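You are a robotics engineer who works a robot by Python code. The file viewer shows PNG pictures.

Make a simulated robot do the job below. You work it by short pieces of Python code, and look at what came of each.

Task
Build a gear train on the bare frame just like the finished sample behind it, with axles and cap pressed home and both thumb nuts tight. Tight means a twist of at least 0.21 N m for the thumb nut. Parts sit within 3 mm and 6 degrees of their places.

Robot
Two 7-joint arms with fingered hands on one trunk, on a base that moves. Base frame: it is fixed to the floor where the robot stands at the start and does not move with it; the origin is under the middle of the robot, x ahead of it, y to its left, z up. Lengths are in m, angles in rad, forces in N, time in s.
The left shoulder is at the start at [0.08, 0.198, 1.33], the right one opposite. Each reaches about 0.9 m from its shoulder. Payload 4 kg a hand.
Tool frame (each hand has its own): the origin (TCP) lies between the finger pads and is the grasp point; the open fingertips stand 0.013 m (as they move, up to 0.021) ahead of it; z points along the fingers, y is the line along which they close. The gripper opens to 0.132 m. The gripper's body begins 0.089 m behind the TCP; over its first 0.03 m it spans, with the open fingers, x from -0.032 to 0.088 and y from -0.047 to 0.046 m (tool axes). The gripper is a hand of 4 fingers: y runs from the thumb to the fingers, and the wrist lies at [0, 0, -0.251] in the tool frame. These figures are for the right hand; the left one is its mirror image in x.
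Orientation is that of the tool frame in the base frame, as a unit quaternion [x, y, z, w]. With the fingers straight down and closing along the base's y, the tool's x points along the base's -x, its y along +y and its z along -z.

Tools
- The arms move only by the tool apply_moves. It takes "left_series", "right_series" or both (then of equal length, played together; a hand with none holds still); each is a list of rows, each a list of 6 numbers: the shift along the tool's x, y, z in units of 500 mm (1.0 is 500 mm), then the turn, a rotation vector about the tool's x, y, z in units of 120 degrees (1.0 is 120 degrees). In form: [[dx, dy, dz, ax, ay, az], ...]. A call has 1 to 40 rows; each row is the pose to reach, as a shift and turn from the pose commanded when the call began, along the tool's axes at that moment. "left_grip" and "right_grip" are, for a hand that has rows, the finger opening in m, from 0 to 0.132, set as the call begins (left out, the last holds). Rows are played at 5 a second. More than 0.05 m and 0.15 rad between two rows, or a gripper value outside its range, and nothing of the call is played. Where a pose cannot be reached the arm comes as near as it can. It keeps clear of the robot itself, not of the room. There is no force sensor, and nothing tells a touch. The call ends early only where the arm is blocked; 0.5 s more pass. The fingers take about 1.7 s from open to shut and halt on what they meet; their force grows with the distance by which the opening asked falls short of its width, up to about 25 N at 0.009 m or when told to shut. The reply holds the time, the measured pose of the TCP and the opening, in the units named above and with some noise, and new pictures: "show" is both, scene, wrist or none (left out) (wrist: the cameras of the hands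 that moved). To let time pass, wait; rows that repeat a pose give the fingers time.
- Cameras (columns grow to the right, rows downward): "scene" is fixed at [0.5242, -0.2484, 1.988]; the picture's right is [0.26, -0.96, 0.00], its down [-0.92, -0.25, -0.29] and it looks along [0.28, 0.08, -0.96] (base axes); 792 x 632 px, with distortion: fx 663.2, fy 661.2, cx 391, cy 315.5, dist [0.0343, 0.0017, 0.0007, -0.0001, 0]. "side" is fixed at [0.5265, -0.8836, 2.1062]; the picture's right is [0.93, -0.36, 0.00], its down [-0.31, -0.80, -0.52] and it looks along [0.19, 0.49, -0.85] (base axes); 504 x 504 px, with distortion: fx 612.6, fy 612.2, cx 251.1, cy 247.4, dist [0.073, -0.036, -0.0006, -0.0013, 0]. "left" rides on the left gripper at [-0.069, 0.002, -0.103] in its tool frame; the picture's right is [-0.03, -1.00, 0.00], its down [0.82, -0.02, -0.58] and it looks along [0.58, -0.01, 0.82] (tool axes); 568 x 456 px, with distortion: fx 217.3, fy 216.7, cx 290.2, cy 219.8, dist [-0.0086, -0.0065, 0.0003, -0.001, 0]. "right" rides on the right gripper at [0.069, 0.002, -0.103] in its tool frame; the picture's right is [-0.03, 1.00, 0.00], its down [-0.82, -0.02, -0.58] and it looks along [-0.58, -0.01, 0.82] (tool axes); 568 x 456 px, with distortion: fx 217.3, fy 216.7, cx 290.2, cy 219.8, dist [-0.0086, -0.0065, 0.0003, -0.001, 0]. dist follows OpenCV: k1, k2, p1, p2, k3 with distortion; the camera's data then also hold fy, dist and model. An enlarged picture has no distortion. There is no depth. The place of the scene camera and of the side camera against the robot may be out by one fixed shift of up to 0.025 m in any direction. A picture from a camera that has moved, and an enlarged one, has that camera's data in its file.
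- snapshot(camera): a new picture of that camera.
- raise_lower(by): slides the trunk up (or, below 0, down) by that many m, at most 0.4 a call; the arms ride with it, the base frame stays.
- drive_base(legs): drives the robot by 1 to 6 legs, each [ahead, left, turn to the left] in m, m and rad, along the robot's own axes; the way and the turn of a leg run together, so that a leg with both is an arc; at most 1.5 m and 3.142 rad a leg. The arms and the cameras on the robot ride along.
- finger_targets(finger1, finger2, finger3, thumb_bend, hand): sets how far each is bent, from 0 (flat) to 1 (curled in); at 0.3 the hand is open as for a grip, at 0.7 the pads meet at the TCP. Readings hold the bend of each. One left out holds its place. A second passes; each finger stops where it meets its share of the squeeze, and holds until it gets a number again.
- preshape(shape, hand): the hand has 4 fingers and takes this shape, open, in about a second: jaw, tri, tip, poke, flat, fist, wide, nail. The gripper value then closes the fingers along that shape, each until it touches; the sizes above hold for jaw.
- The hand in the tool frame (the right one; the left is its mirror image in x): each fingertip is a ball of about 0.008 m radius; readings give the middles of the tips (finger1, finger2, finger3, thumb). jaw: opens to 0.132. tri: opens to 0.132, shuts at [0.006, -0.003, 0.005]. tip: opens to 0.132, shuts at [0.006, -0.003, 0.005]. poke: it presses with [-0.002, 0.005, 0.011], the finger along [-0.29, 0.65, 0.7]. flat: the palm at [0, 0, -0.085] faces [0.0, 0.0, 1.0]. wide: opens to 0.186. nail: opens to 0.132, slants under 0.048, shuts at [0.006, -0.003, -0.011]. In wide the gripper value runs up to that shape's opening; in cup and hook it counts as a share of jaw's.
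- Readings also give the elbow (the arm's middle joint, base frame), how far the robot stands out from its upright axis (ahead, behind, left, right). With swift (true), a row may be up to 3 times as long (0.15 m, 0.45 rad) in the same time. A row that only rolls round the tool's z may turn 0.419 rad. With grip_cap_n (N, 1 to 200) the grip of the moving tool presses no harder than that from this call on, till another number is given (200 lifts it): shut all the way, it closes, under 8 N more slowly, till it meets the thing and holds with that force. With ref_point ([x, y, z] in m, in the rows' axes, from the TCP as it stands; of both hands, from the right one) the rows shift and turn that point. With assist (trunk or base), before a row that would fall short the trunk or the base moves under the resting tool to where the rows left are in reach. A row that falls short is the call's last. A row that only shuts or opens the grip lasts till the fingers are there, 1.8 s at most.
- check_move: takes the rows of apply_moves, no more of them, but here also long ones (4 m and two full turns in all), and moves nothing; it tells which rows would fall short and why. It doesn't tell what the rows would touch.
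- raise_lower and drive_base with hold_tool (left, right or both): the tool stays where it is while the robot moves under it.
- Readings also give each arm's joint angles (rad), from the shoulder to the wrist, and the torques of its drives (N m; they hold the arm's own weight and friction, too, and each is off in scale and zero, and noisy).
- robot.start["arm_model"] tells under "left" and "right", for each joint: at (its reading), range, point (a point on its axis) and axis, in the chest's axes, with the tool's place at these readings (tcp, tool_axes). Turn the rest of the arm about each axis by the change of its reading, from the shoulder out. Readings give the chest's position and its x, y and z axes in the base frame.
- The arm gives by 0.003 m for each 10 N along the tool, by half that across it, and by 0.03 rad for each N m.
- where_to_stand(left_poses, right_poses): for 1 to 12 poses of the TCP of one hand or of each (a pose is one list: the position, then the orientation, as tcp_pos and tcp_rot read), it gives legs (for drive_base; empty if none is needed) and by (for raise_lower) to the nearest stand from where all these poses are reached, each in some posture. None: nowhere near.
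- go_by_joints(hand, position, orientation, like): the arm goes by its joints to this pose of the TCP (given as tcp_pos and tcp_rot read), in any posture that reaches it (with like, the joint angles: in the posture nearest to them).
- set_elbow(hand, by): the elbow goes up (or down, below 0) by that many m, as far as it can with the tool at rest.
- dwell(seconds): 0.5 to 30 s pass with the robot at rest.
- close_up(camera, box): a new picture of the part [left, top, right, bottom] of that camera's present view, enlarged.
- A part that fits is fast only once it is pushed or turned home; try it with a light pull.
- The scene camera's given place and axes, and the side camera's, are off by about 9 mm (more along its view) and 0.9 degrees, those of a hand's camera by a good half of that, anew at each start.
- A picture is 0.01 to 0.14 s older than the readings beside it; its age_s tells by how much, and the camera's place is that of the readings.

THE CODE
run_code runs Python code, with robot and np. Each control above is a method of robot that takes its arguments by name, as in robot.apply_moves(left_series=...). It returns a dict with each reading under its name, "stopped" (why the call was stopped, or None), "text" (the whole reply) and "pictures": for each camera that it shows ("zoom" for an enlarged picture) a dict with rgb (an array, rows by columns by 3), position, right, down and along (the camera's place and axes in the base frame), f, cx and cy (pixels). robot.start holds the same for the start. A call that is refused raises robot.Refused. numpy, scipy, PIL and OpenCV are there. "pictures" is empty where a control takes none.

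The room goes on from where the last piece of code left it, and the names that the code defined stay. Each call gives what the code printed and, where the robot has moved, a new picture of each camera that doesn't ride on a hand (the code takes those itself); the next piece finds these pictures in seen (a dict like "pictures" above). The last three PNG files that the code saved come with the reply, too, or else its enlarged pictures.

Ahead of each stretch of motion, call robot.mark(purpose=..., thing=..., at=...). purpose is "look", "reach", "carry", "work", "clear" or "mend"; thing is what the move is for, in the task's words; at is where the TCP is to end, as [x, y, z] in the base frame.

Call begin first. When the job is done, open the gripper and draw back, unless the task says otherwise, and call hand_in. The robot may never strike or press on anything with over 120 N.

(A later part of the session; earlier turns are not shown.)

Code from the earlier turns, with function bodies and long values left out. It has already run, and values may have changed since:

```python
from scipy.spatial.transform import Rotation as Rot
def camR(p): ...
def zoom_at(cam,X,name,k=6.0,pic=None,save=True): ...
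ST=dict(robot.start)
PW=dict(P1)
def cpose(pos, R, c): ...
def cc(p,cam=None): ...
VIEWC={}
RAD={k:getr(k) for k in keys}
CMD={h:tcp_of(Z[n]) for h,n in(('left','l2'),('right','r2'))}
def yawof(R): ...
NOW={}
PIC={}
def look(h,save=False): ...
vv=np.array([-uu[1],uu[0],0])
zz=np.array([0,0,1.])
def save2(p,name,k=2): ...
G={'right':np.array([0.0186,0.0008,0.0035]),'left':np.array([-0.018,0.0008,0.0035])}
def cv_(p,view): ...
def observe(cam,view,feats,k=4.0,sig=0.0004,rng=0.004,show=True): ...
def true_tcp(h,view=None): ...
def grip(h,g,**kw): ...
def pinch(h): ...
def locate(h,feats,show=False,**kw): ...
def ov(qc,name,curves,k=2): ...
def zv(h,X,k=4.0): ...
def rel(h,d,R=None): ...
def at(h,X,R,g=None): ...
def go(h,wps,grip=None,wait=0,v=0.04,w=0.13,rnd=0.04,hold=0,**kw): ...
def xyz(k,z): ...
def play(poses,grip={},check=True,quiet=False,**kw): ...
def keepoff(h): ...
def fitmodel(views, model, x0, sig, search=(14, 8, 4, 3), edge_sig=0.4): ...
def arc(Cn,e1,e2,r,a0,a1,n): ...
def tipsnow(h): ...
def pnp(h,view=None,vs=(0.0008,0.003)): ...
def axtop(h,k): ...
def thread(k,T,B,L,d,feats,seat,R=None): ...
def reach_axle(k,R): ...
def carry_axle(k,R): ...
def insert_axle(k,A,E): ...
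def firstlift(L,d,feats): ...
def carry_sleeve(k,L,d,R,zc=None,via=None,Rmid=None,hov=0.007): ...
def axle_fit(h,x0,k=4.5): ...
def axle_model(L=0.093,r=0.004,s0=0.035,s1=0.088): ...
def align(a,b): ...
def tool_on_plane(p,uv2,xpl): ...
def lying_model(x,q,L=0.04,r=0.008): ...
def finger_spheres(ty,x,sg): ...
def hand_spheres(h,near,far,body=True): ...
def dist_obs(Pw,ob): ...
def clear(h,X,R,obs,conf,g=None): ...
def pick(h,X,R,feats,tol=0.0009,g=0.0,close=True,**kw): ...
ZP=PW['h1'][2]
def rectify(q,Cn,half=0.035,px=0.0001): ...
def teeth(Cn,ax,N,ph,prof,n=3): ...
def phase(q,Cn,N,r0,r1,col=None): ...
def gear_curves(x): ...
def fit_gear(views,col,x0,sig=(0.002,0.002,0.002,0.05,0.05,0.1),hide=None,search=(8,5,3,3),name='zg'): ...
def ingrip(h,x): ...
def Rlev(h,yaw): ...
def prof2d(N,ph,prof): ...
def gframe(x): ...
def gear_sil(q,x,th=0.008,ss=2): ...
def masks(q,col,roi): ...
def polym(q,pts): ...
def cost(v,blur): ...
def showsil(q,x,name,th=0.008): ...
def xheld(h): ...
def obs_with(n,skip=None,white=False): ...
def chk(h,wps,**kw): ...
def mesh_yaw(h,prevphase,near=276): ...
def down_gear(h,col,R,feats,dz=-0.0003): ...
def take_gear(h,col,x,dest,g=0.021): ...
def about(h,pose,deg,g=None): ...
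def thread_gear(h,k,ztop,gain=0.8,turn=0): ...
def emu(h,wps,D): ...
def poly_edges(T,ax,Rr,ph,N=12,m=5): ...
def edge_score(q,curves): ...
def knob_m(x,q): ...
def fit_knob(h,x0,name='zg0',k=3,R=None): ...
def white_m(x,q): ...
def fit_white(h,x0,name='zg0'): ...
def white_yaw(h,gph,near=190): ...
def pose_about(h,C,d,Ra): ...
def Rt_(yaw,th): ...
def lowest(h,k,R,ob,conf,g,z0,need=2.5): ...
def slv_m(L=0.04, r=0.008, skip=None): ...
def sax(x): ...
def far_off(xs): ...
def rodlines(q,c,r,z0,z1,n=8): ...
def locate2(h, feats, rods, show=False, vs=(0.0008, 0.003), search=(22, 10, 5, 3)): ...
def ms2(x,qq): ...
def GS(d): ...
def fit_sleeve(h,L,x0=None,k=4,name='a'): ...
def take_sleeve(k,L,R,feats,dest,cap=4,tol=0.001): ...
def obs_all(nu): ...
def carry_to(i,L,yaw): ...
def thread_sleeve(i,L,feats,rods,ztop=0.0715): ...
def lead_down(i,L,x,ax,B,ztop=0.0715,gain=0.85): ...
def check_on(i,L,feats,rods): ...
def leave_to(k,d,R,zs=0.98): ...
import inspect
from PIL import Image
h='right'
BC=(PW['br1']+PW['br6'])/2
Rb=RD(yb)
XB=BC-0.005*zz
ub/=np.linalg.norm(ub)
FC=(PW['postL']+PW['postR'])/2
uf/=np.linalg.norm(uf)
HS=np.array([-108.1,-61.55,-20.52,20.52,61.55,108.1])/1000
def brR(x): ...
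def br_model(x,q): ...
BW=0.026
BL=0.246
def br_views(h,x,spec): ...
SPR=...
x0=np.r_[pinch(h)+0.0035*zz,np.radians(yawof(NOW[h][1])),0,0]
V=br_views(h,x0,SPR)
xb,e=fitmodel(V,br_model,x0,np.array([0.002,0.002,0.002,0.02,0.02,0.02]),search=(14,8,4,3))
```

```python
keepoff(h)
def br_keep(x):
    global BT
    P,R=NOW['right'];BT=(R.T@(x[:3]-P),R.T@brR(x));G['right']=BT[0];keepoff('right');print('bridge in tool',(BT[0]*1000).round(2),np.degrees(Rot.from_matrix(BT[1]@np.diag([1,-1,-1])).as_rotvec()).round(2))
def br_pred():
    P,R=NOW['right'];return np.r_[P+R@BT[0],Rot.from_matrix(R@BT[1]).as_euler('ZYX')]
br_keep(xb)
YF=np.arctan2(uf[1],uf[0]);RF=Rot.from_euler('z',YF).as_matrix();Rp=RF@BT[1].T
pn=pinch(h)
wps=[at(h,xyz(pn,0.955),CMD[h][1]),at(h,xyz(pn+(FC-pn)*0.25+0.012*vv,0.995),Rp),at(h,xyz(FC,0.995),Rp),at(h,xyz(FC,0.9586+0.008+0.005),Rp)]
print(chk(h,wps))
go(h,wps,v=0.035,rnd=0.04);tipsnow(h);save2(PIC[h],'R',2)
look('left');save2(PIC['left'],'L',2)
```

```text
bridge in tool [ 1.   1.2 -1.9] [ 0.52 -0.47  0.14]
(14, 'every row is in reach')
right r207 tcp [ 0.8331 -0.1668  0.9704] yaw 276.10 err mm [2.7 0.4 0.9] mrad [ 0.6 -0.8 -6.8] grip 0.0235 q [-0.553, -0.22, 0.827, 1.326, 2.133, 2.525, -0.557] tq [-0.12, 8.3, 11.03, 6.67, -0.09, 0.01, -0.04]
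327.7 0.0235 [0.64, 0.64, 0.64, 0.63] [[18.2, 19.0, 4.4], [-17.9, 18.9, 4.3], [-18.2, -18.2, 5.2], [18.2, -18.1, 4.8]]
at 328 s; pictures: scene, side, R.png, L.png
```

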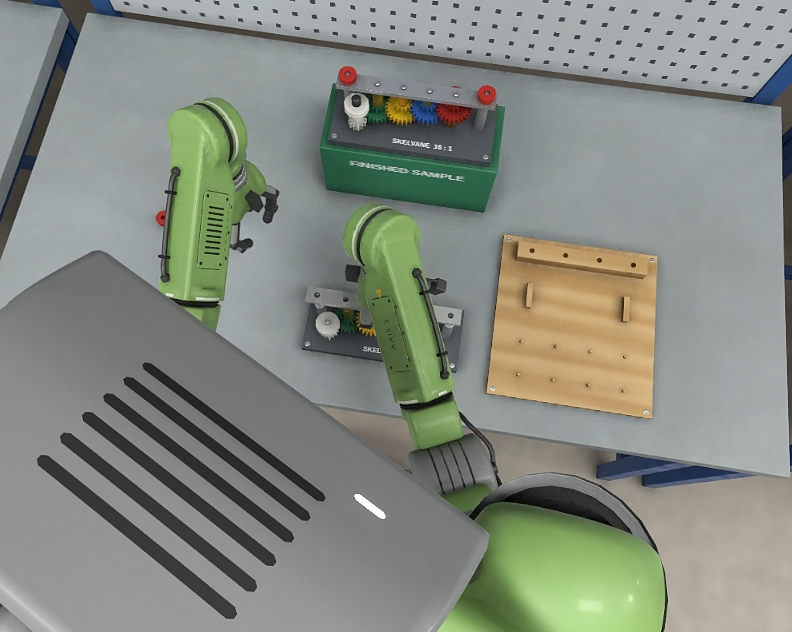

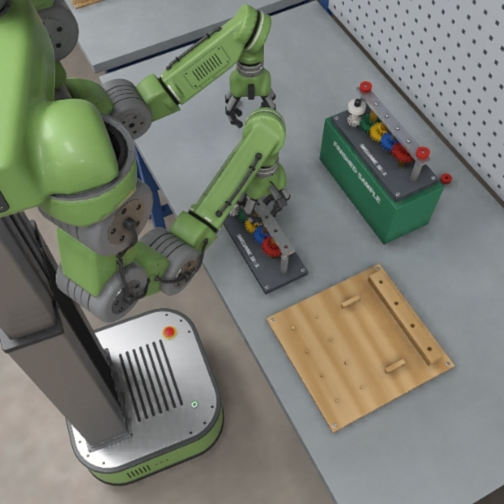

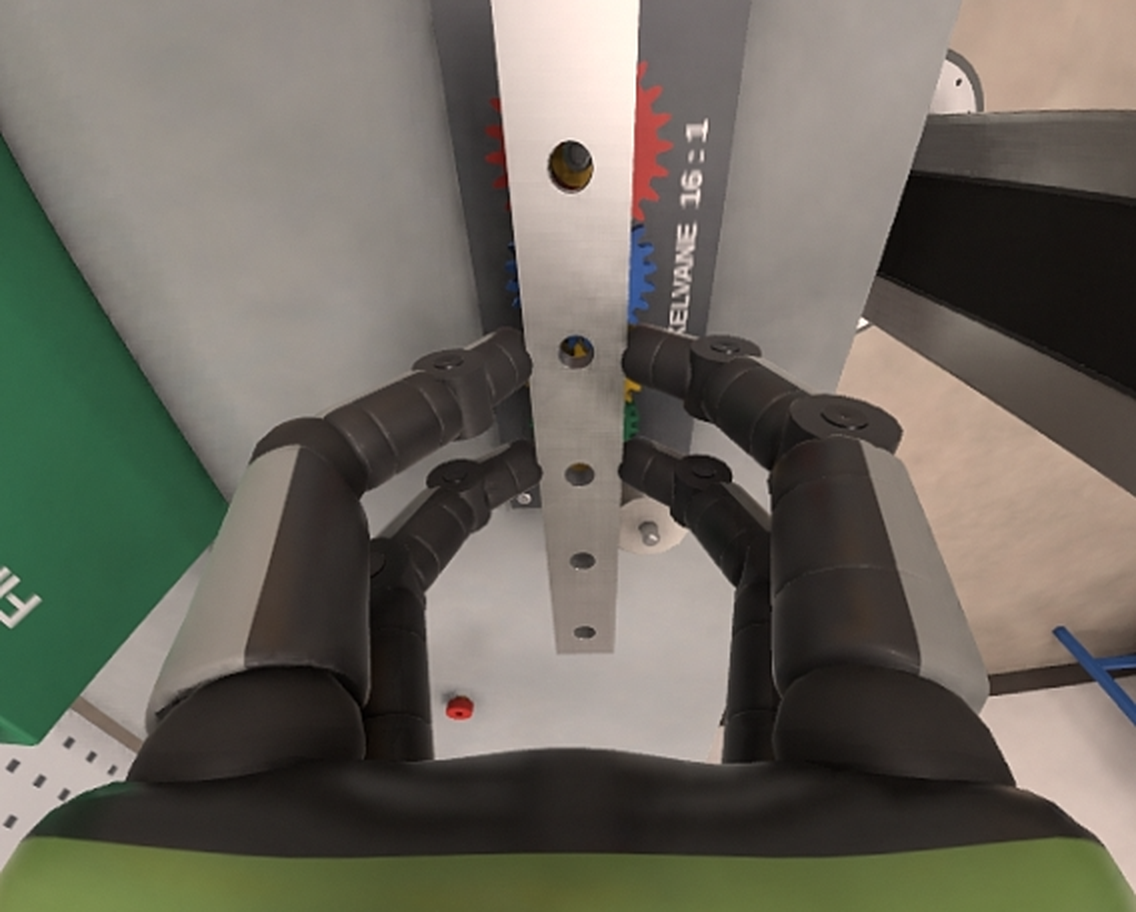

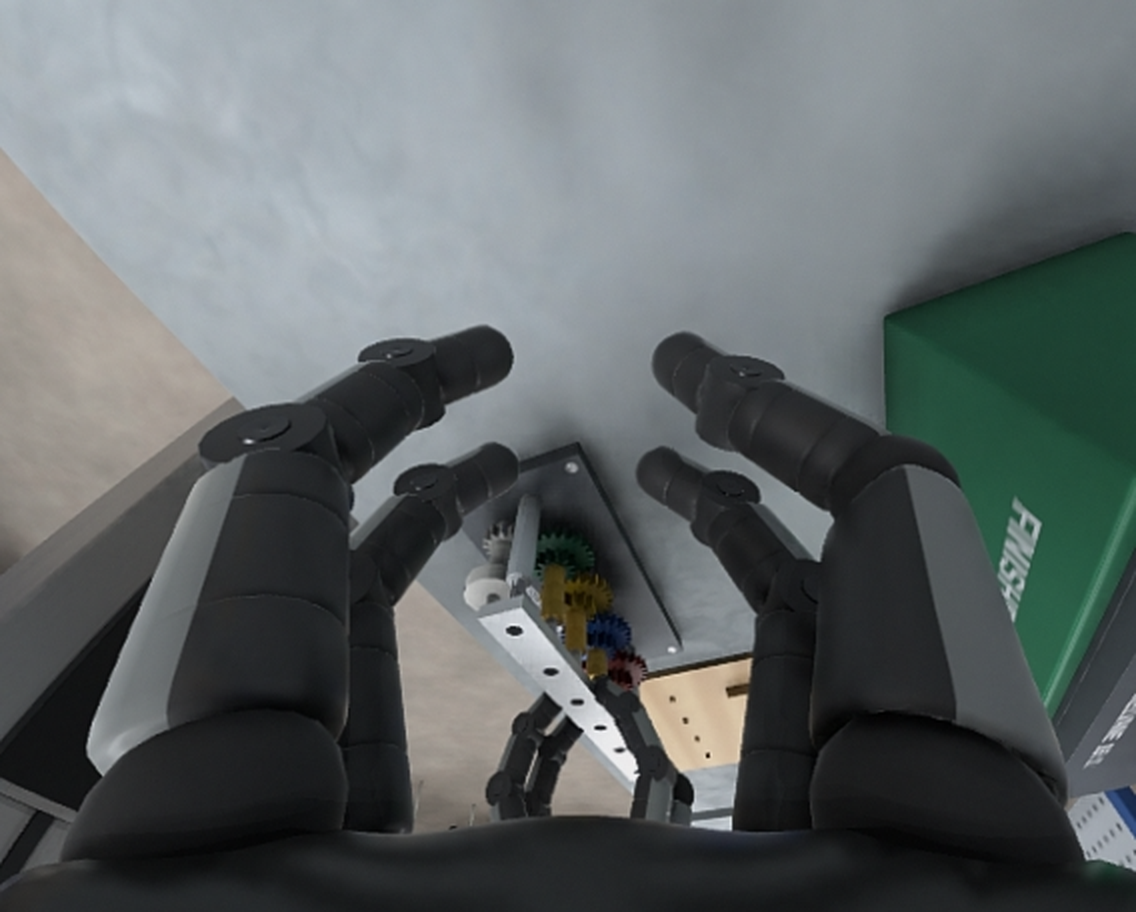

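```python
print({k:v.round(4).tolist() for k,v in PW.items() if k.startswith('f_') or k in('pin','nut1','nut2')})
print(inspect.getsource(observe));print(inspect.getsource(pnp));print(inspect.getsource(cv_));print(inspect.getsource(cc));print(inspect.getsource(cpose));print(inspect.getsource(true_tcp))
locate(h,['f_sBL','pin','t4','nut1'],show=True)
locate2('left',['f_sBL','f_sBR'],[('postL',8,10,60)],show=True)
```

```text
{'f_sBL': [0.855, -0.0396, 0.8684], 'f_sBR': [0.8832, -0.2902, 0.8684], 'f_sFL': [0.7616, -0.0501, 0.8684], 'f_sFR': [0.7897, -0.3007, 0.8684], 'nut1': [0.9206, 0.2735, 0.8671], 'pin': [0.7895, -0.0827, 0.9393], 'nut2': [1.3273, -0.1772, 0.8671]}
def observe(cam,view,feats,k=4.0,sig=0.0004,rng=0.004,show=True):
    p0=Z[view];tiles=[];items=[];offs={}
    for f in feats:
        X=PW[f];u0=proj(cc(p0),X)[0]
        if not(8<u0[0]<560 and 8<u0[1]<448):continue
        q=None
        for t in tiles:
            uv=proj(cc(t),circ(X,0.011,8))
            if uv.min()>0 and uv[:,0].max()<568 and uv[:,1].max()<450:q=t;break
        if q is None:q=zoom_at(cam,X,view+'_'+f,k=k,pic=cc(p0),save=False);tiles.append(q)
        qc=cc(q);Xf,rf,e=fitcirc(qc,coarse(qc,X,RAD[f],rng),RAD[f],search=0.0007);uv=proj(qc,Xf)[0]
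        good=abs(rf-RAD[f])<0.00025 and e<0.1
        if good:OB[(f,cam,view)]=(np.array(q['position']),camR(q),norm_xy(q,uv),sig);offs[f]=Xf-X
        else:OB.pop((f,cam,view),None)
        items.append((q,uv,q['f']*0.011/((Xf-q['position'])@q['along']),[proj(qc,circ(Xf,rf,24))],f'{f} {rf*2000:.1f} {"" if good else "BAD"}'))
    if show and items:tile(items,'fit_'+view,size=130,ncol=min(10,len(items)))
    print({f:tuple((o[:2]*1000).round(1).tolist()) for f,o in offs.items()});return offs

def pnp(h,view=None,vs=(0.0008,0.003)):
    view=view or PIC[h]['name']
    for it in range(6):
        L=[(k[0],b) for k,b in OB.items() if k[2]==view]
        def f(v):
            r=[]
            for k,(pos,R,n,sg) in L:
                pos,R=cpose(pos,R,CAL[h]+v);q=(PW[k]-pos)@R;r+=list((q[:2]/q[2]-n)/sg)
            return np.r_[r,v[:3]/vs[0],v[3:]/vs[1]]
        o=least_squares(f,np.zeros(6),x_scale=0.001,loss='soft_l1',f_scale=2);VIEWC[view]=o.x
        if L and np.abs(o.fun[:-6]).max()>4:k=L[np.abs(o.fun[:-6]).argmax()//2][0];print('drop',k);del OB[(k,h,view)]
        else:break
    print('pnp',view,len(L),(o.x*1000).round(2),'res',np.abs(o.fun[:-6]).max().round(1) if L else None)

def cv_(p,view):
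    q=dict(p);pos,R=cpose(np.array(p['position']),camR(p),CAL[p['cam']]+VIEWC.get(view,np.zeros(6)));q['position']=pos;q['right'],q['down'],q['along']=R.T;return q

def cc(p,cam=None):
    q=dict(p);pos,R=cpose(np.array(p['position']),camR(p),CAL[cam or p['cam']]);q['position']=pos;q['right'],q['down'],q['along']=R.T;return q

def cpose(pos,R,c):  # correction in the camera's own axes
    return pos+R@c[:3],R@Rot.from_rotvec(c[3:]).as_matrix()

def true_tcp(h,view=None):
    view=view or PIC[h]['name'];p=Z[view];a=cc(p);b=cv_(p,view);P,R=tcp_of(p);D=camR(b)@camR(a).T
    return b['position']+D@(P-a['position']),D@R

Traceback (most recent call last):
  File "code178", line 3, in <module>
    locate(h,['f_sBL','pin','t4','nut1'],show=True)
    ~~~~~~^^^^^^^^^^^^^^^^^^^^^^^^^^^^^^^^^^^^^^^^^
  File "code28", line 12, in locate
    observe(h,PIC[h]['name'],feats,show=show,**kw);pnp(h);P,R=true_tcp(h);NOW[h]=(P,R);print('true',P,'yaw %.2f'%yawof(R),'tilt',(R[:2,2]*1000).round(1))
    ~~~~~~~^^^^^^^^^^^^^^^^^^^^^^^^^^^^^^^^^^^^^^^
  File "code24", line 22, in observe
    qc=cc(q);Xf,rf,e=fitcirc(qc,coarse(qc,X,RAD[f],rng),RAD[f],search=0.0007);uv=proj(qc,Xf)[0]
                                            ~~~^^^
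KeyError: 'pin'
at 328 s; pictures: 1708_zoom.png, 1709_zoom.png
```

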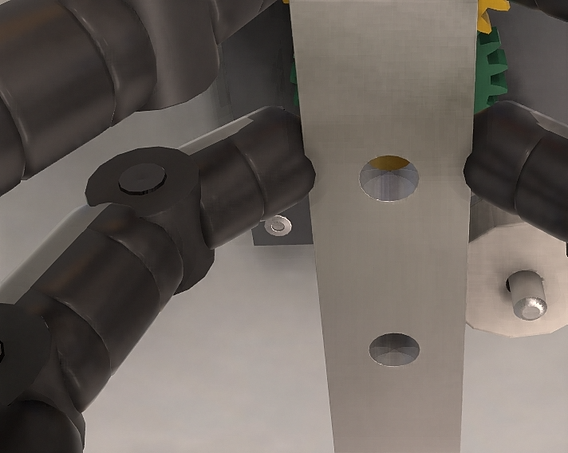

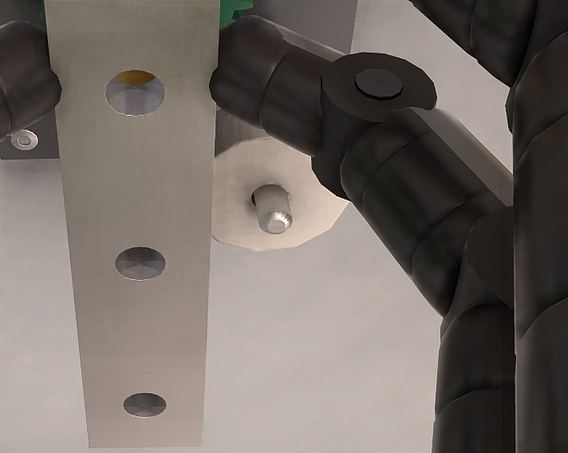

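```python
print({k:v for k,v in RAD.items() if k in('f_sBL','t4','postL','nut1')})
ex=np.array([1.,0,0]);ey=np.array([0,1.,0]);vf=np.cross(zz,uf)
PC=sum(PW[k] for k in('f_sBL','f_sBR','f_sFL','f_sFR'))/4
uP=(PW['f_sBR']+PW['f_sFR']-PW['f_sBL']-PW['f_sFL']);uP/=np.linalg.norm(uP);vP=np.cross(zz,uP);print(np.degrees(np.arctan2(uP[1],uP[0]))%360,(PW['f_sBL']-PC)@vP,(PW['f_sBL']-PC)@uP)
def jm(x,q):
    v=x[6:12] if q['cam']=='right' else x[12:18];out=[]
    for it in q['items']:
        if it[0] in'hen':out+=br_model(x[:6],{'items':[it]})
        elif it[0]=='c':out.append(arc(PW[it[1]]-(it[3] if len(it)>3 else 0)*zz,ex,ey,it[2],0,2*np.pi,36))
        elif it[0]=='r':out+=list(rodlines(q,it[1],it[2]/1000,ZP+it[3]/1000,ZP+it[4]/1000))
        elif it[0]=='p':out.append(xyz(PC,ZP)+np.outer(np.linspace(it[2],it[3],24),uf)+it[1]*x[18]*vf)
    C0=np.array(q['position']);R0=camR(q);C1,R1=cpose(C0,R0,v)
    return [C0+(np.array(c)-C1)@R1@R0.T for c in out]
def jviews(x,spec):
    V=[]
    for h,X,k,items in spec:
        if np.isscalar(X):X=x[:3]+X*brR(x)[:,0]
        q=cc(zoom_at(h,X,'tmp',k=k,pic=cc(PIC[h]),save=False));q['items']=items;V.append(q)
    return V
def jshow(V,x,name='a',ncol=3,k=1.0):
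    ims=[]
    for q in V:
        ov(q,'tmp_ov',jm(x,q),k=2);ims.append(np.array(Image.open('tmp_ov.png').resize((int(568*k),int(453*k)),Image.LANCZOS)))
    while len(ims)%ncol:ims.append(0*ims[0])
    Image.fromarray(np.vstack([np.hstack(ims[i:i+ncol]) for i in range(0,len(ims),ncol)])).save(name+'.png')
locate(h,['f_sBL','nut1']);locate2('left',['f_sBL','f_sBR'],[('postL',8,10,60)])
SJ=[('right',0.06,2.5,[('h',4),('e',1,0.045,0.075),('e',-1,0.045,0.075),('p',1,0.0,0.09)]),
    ('right',xyz(PC+0.05*uf-0.045*vf,ZP),3,[('p',-1,0.0,0.09)]),
    ('right',0.0,4,[('h',3),('h',2),('e',1,-0.008,0.008),('e',-1,-0.008,0.008)]),
    ('right',-0.06,4,[('h',1),('h',0),('e',1,-0.118,-0.04),('e',-1,-0.118,-0.09),('c','f_sBL',RAD['f_sBL']),('r','pin',4,63,68)]),
    ('left',-0.09,4,[('h',0),('h',1),('h',2),('n',-1),('e',-1,-0.12,-0.04),('e',1,-0.12,-0.04),('r','postL',8,50,68)]),
    ('left',xyz(PW['postL']+[0.02,-0.01,0],0.885),4,[('c','f_sBL',RAD['f_sBL']),('r','postL',8,10,50)]),
    ('left',PW['f_sBR'],5,[('c','f_sBR',RAD['f_sBR'])]),
    ('left',0.0,5,[('h',3),('h',4)])]
x0=np.r_[br_pred(),VIEWC[PIC['right']['name']],VIEWC[PIC['left']['name']],0.055]
V=jviews(x0,SJ);jshow(V,x0)
```

```text
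{'f_sBL': 0.0044, 'nut1': 0.0043, 'postL': 0.004, 't4': 0.00214}
276.4068314081999 0.04700098229506415 -0.12609922513665056
{'f_sBL': (2.0, -0.2)}
pnp r207 1 [ 0.91  0.12  0.08 -0.43  3.74 -0.49] res 0.1
true [ 0.8318 -0.1667  0.9704] yaw 276.25 tilt [-10.1  -8.2]
{'f_sBL': (-2.2, -2.2)}
pnp l208 1 [ 0.62 -0.91  0.05  4.05  2.7  -0.07] res 0.1
locate2 left [ 0.63 -0.91  0.17  4.01  2.68 -0.56] px res [np.float64(0.0)] [0.8965 0.0746 1.002 ]
at 328 s; pictures: tmp_ov.png, a.png
```

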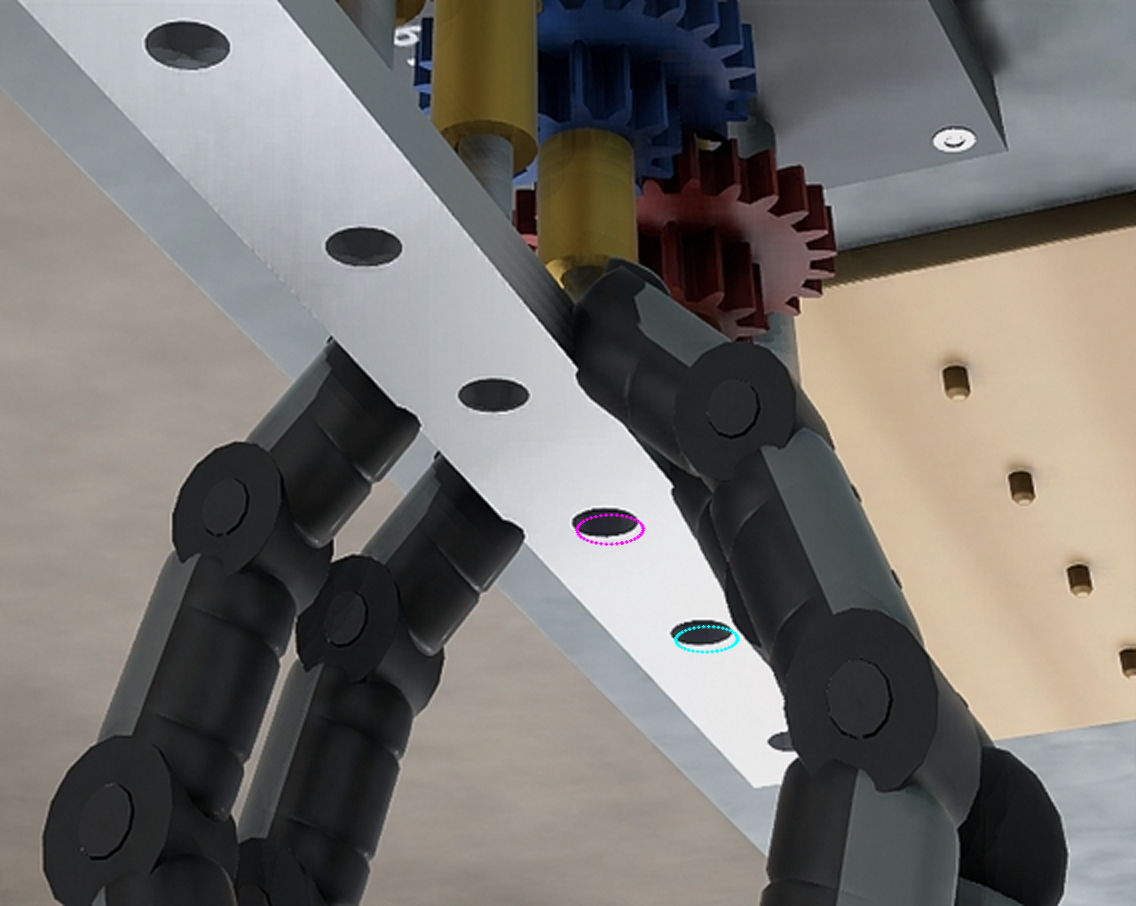

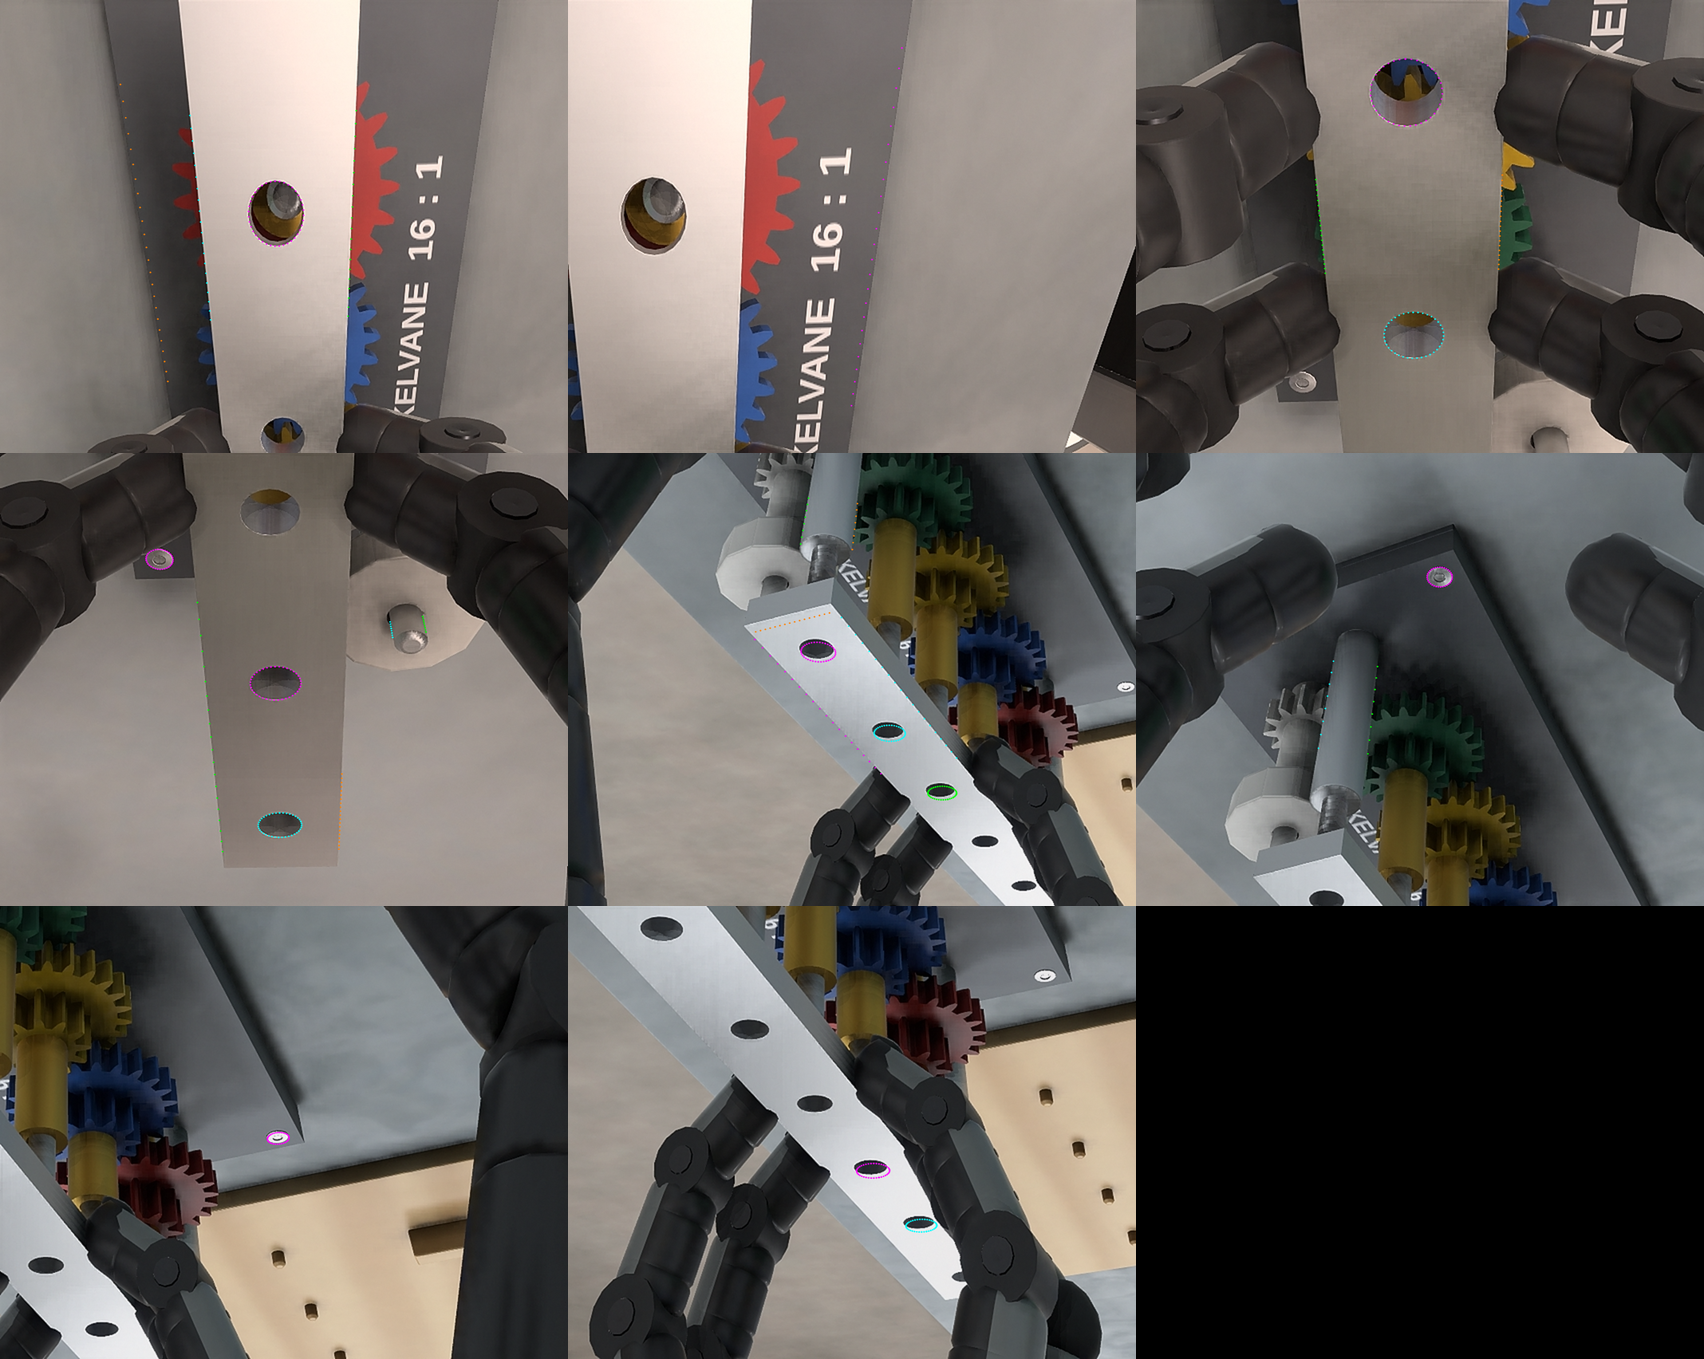

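```python
SJ[0]=('right',0.06,2.5,[('h',4),('e',1,0.045,0.075),('e',-1,0.045,0.075),('p',1,0.0,0.09)])
SJ[4]=('left',-0.09,4,[('h',0),('h',1),('h',2),('e',-1,-0.12,-0.04),('e',1,-0.12,-0.04),('r','postL',8,50,68)])
SJ2=SJ+[('right',PW['t4'],6,[('c','t4',0.00214)])]
SG=np.r_[[0.003]*3,[0.02]*3,[0.0012]*3,[0.004]*3,[0.0012]*3,[0.004]*3,0.002]
def jfit(x0,spec,search=(12,8,5,3),name='a'):
    V=jviews(x0,spec);x,e=fitmodel(V,jm,x0,SG,search=search);jshow(V,x,name);R=brR(x)
    for i,k in((0,'postL'),(5,'postR')):
        d=x[:3]+HS[i]*R[:,0]-0.008*R[:,2]-PW[k];print(k,'hole bottom - stud top (along,across,up) mm',(np.array([d@uf,d@vf,d[2]])*1000).round(2))
    print('res %.2f'%e,'ang',np.degrees([x[3]%(2*np.pi)-YF%(2*np.pi),x[4],x[5]]).round(2),'vR',(x[6:12]*1000).round(1),'vL',(x[12:18]*1000).round(1),'hw',x[18])
    for hh,v in(('right',x[6:12]),('left',x[12:18])):VIEWC[PIC[hh]['name']]=v;NOW[hh]=true_tcp(hh)
    return x
xj=jfit(x0,SJ2);xj=jfit(xj,SJ2,search=(5,3,3));br_keep(xj)
```

```text
postL hole bottom - stud top (along,across,up) mm [-1.44  2.95  5.53]
postR hole bottom - stud top (along,across,up) mm [-1.47  1.53  5.27]
res 0.24 ang [-0.38  0.07 -0.04] vR [ 1.3 -0.1  0.4 -1.3  2.4  1.4] vL [ 1.6 -1.2 -0.8  3.1 -0.1 -2. ] hw 0.056344789683780636
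postL hole bottom - stud top (along,across,up) mm [-1.37  2.97  5.56]
postR hole bottom - stud top (along,across,up) mm [-1.4   1.6   5.39]
res 0.24 ang [-0.36  0.05 -0.16] vR [ 1.3 -0.1  0.3 -1.2  2.5  1.2] vL [ 2.  -1.3 -1.   2.9 -1.3 -2.6] hw 0.056275544752686084
bridge in tool [ 1.01  1.17 -1.92] [ 0.46 -0.41  0.14]
at 328 s; pictures: tmp_ov.png, a.png
```

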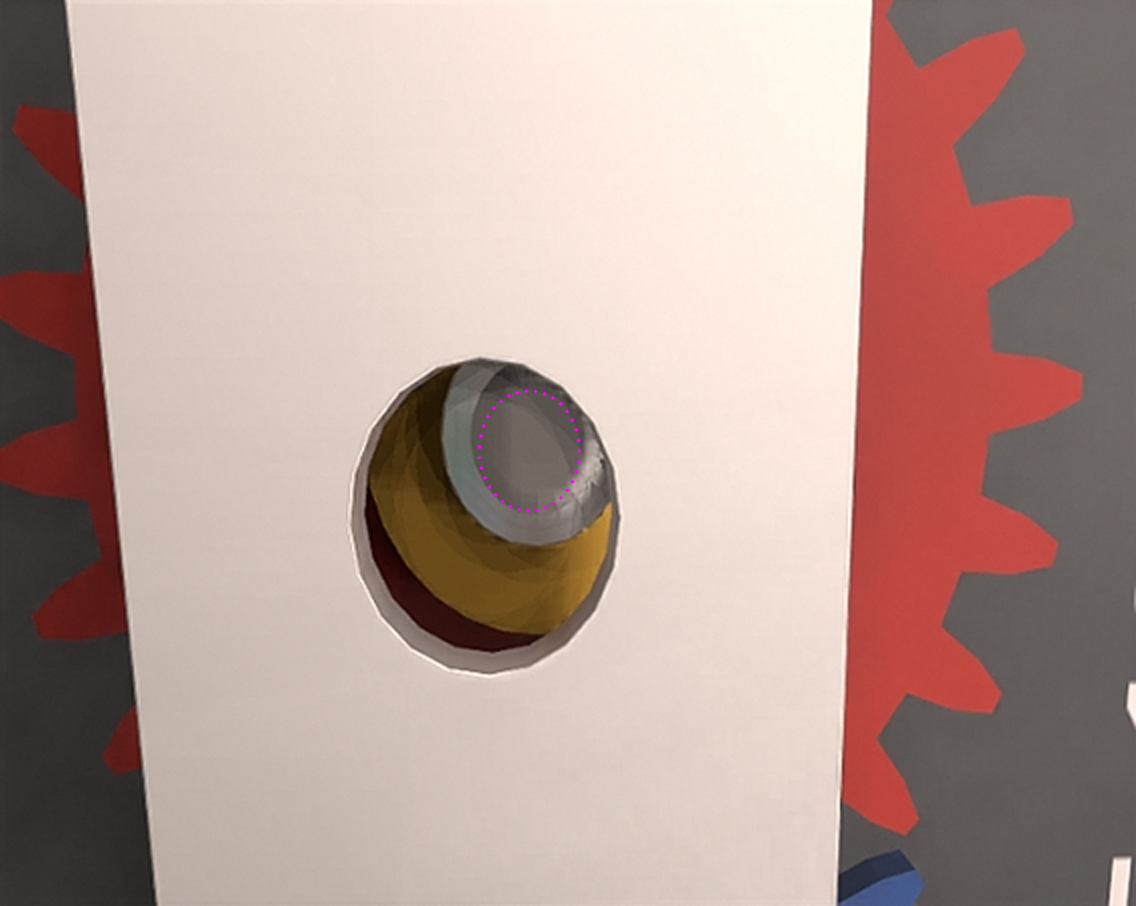

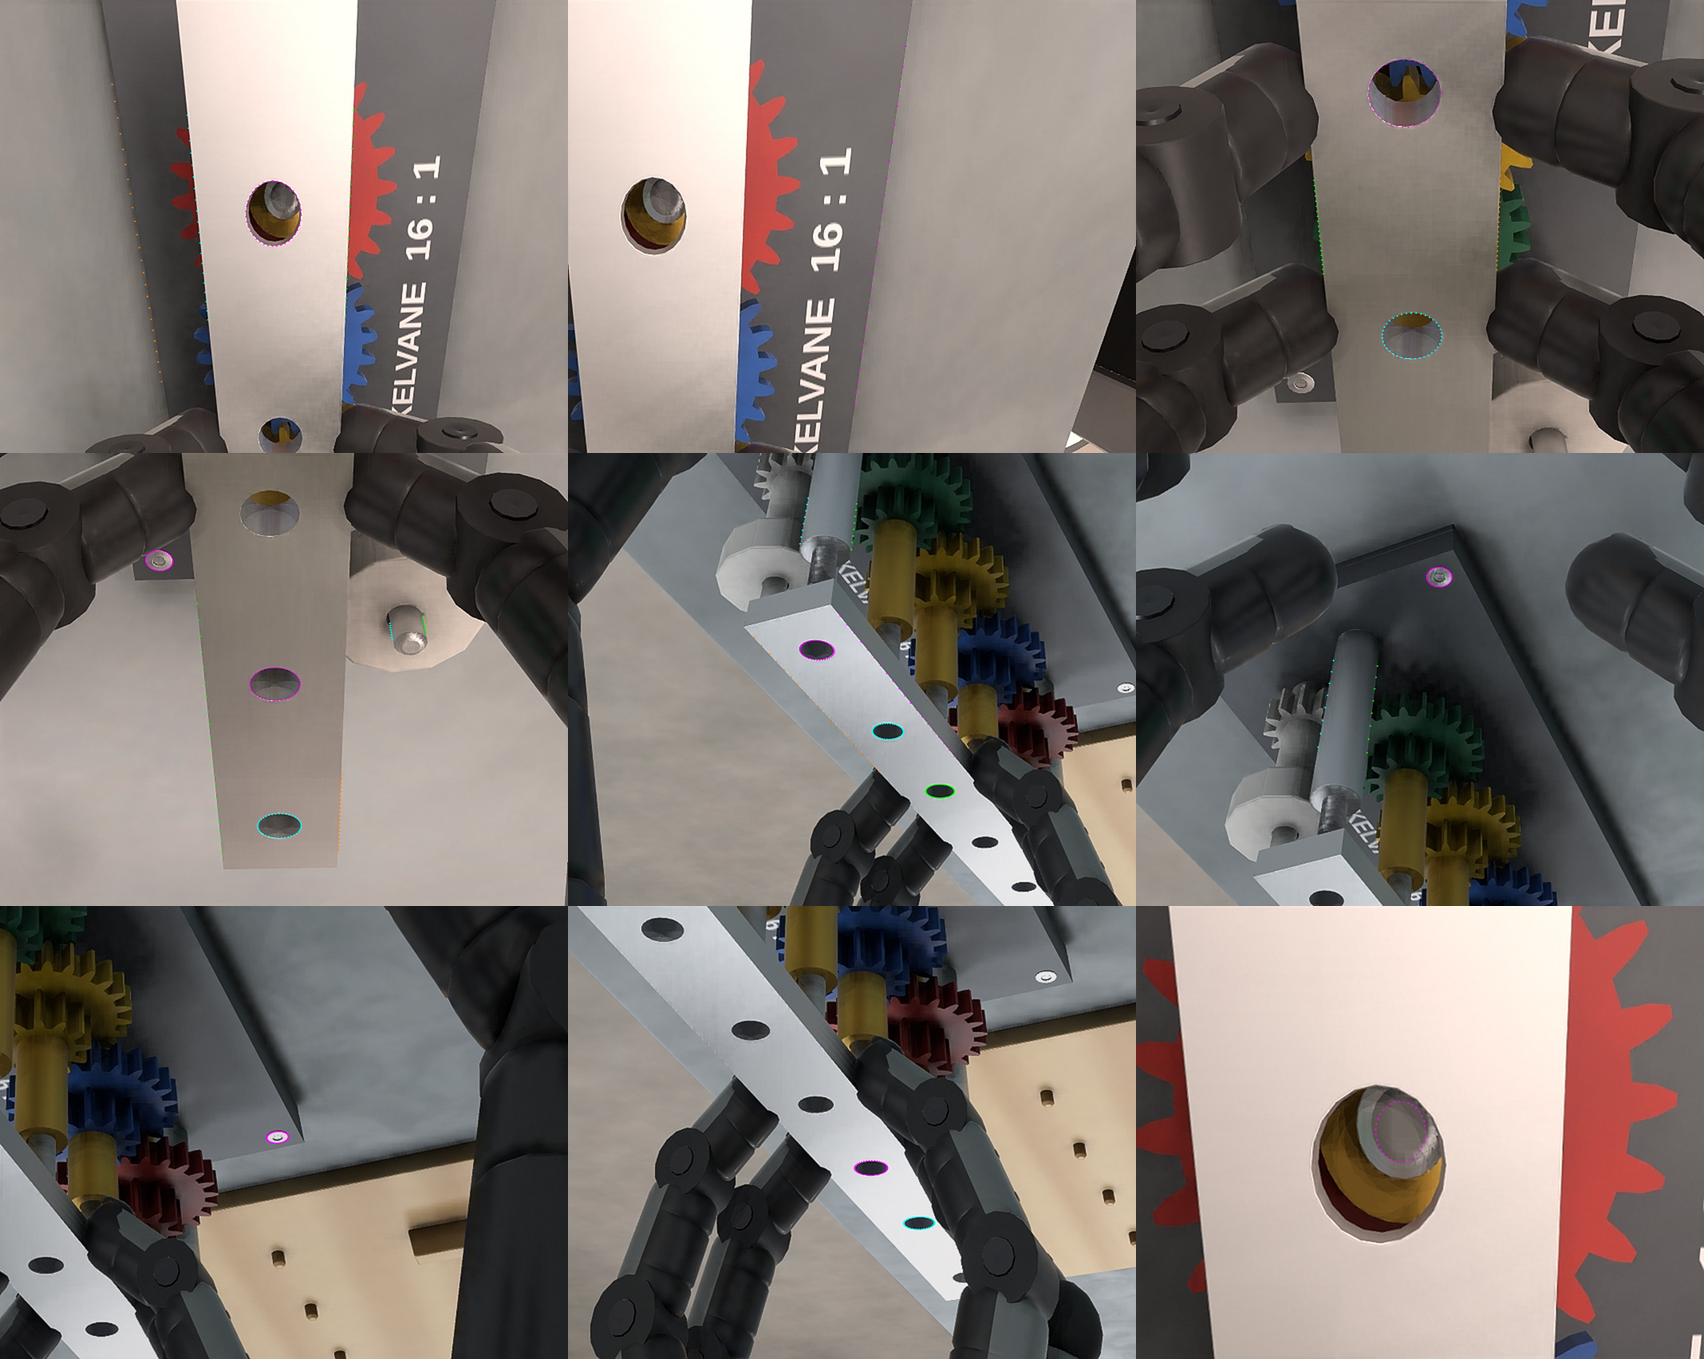

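```python
def br_step(x,dz,gain=0.9,rg=0.9):
    e=(FC-x[:3])*[gain,gain,0];Ra=Rot.from_rotvec(rg*Rot.from_matrix(RF@brR(x).T).as_rotvec()).as_matrix()
    return pose_about('right',x[:3],e-dz*zz,Ra)
def br_meas(spec=None):
    global xj
    look('left');locate('right',['f_sBL']);locate2('left',['f_sBL','f_sBR'],[('postL',8,10,60)])
    x0=np.r_[br_pred(),VIEWC[PIC['right']['name']],VIEWC[PIC['left']['name']],0.0563]
    xj=jfit(x0,spec or SJ2);xj=jfit(xj,spec or SJ2,search=(5,3,3));br_keep(xj)
play({h:[br_step(xj,0.002),br_step(xj,0.0032)]});br_meas()
```

```text
right r209 tcp [ 0.829  -0.1698  0.9673] yaw 276.72 err mm [ 0.6 -1.2  1.1] mrad [ 0.3  2.4 -1.6] grip 0.0235 q [-0.552, -0.227, 0.82, 1.333, 2.142, 2.513, -0.557] tq [-0.85, 9.2, 10.7, 6.5, -0.03, -0.1, 0.04]
{'f_sBL': (-0.5, -1.4)}
pnp r209 1 [-0.21  0.43 -0.09 -1.77 -0.87 -0.11] res 0.1
true [ 0.8293 -0.1693  0.9678] yaw 276.70 tilt [-7.2 -7.4]
{'f_sBL': (-2.2, -2.2)}
pnp l210 1 [ 0.61 -0.9   0.05  4.    2.64 -0.07] res 0.1
locate2 left [ 0.59 -0.91  0.17  3.94  2.74 -0.39] px res [np.float64(0.0)] [0.8964 0.0745 1.0021]
postL hole bottom - stud top (along,across,up) mm [0.32 0.02 2.58]
postR hole bottom - stud top (along,across,up) mm [0.3  0.63 2.28]
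res 0.25 ang [ 0.16  0.08 -0.09] vR [-1.1  0.6  0.8 -1.8  2.3  3.1] vL [ 1.9 -1.2 -1.   3.  -1.4 -3.3] hw 0.056378254310580786
postL hole bottom - stud top (along,across,up) mm [ 0.37 -0.03  2.57]
postR hole bottom - stud top (along,across,up) mm [0.35 0.8  2.43]
res 0.24 ang [ 0.22  0.04 -0.38] vR [-1.2  0.7  0.7 -1.5  2.1  1.8] vL [ 2.3 -1.4 -1.3  2.6 -2.7 -3.9] hw 0.056101322446679286
bridge in tool [ 1.01  1.17 -1.86] [ 0.28 -0.42  0.14]
at 329 s; pictures: scene, side, tmp_ov.png, a.png
```

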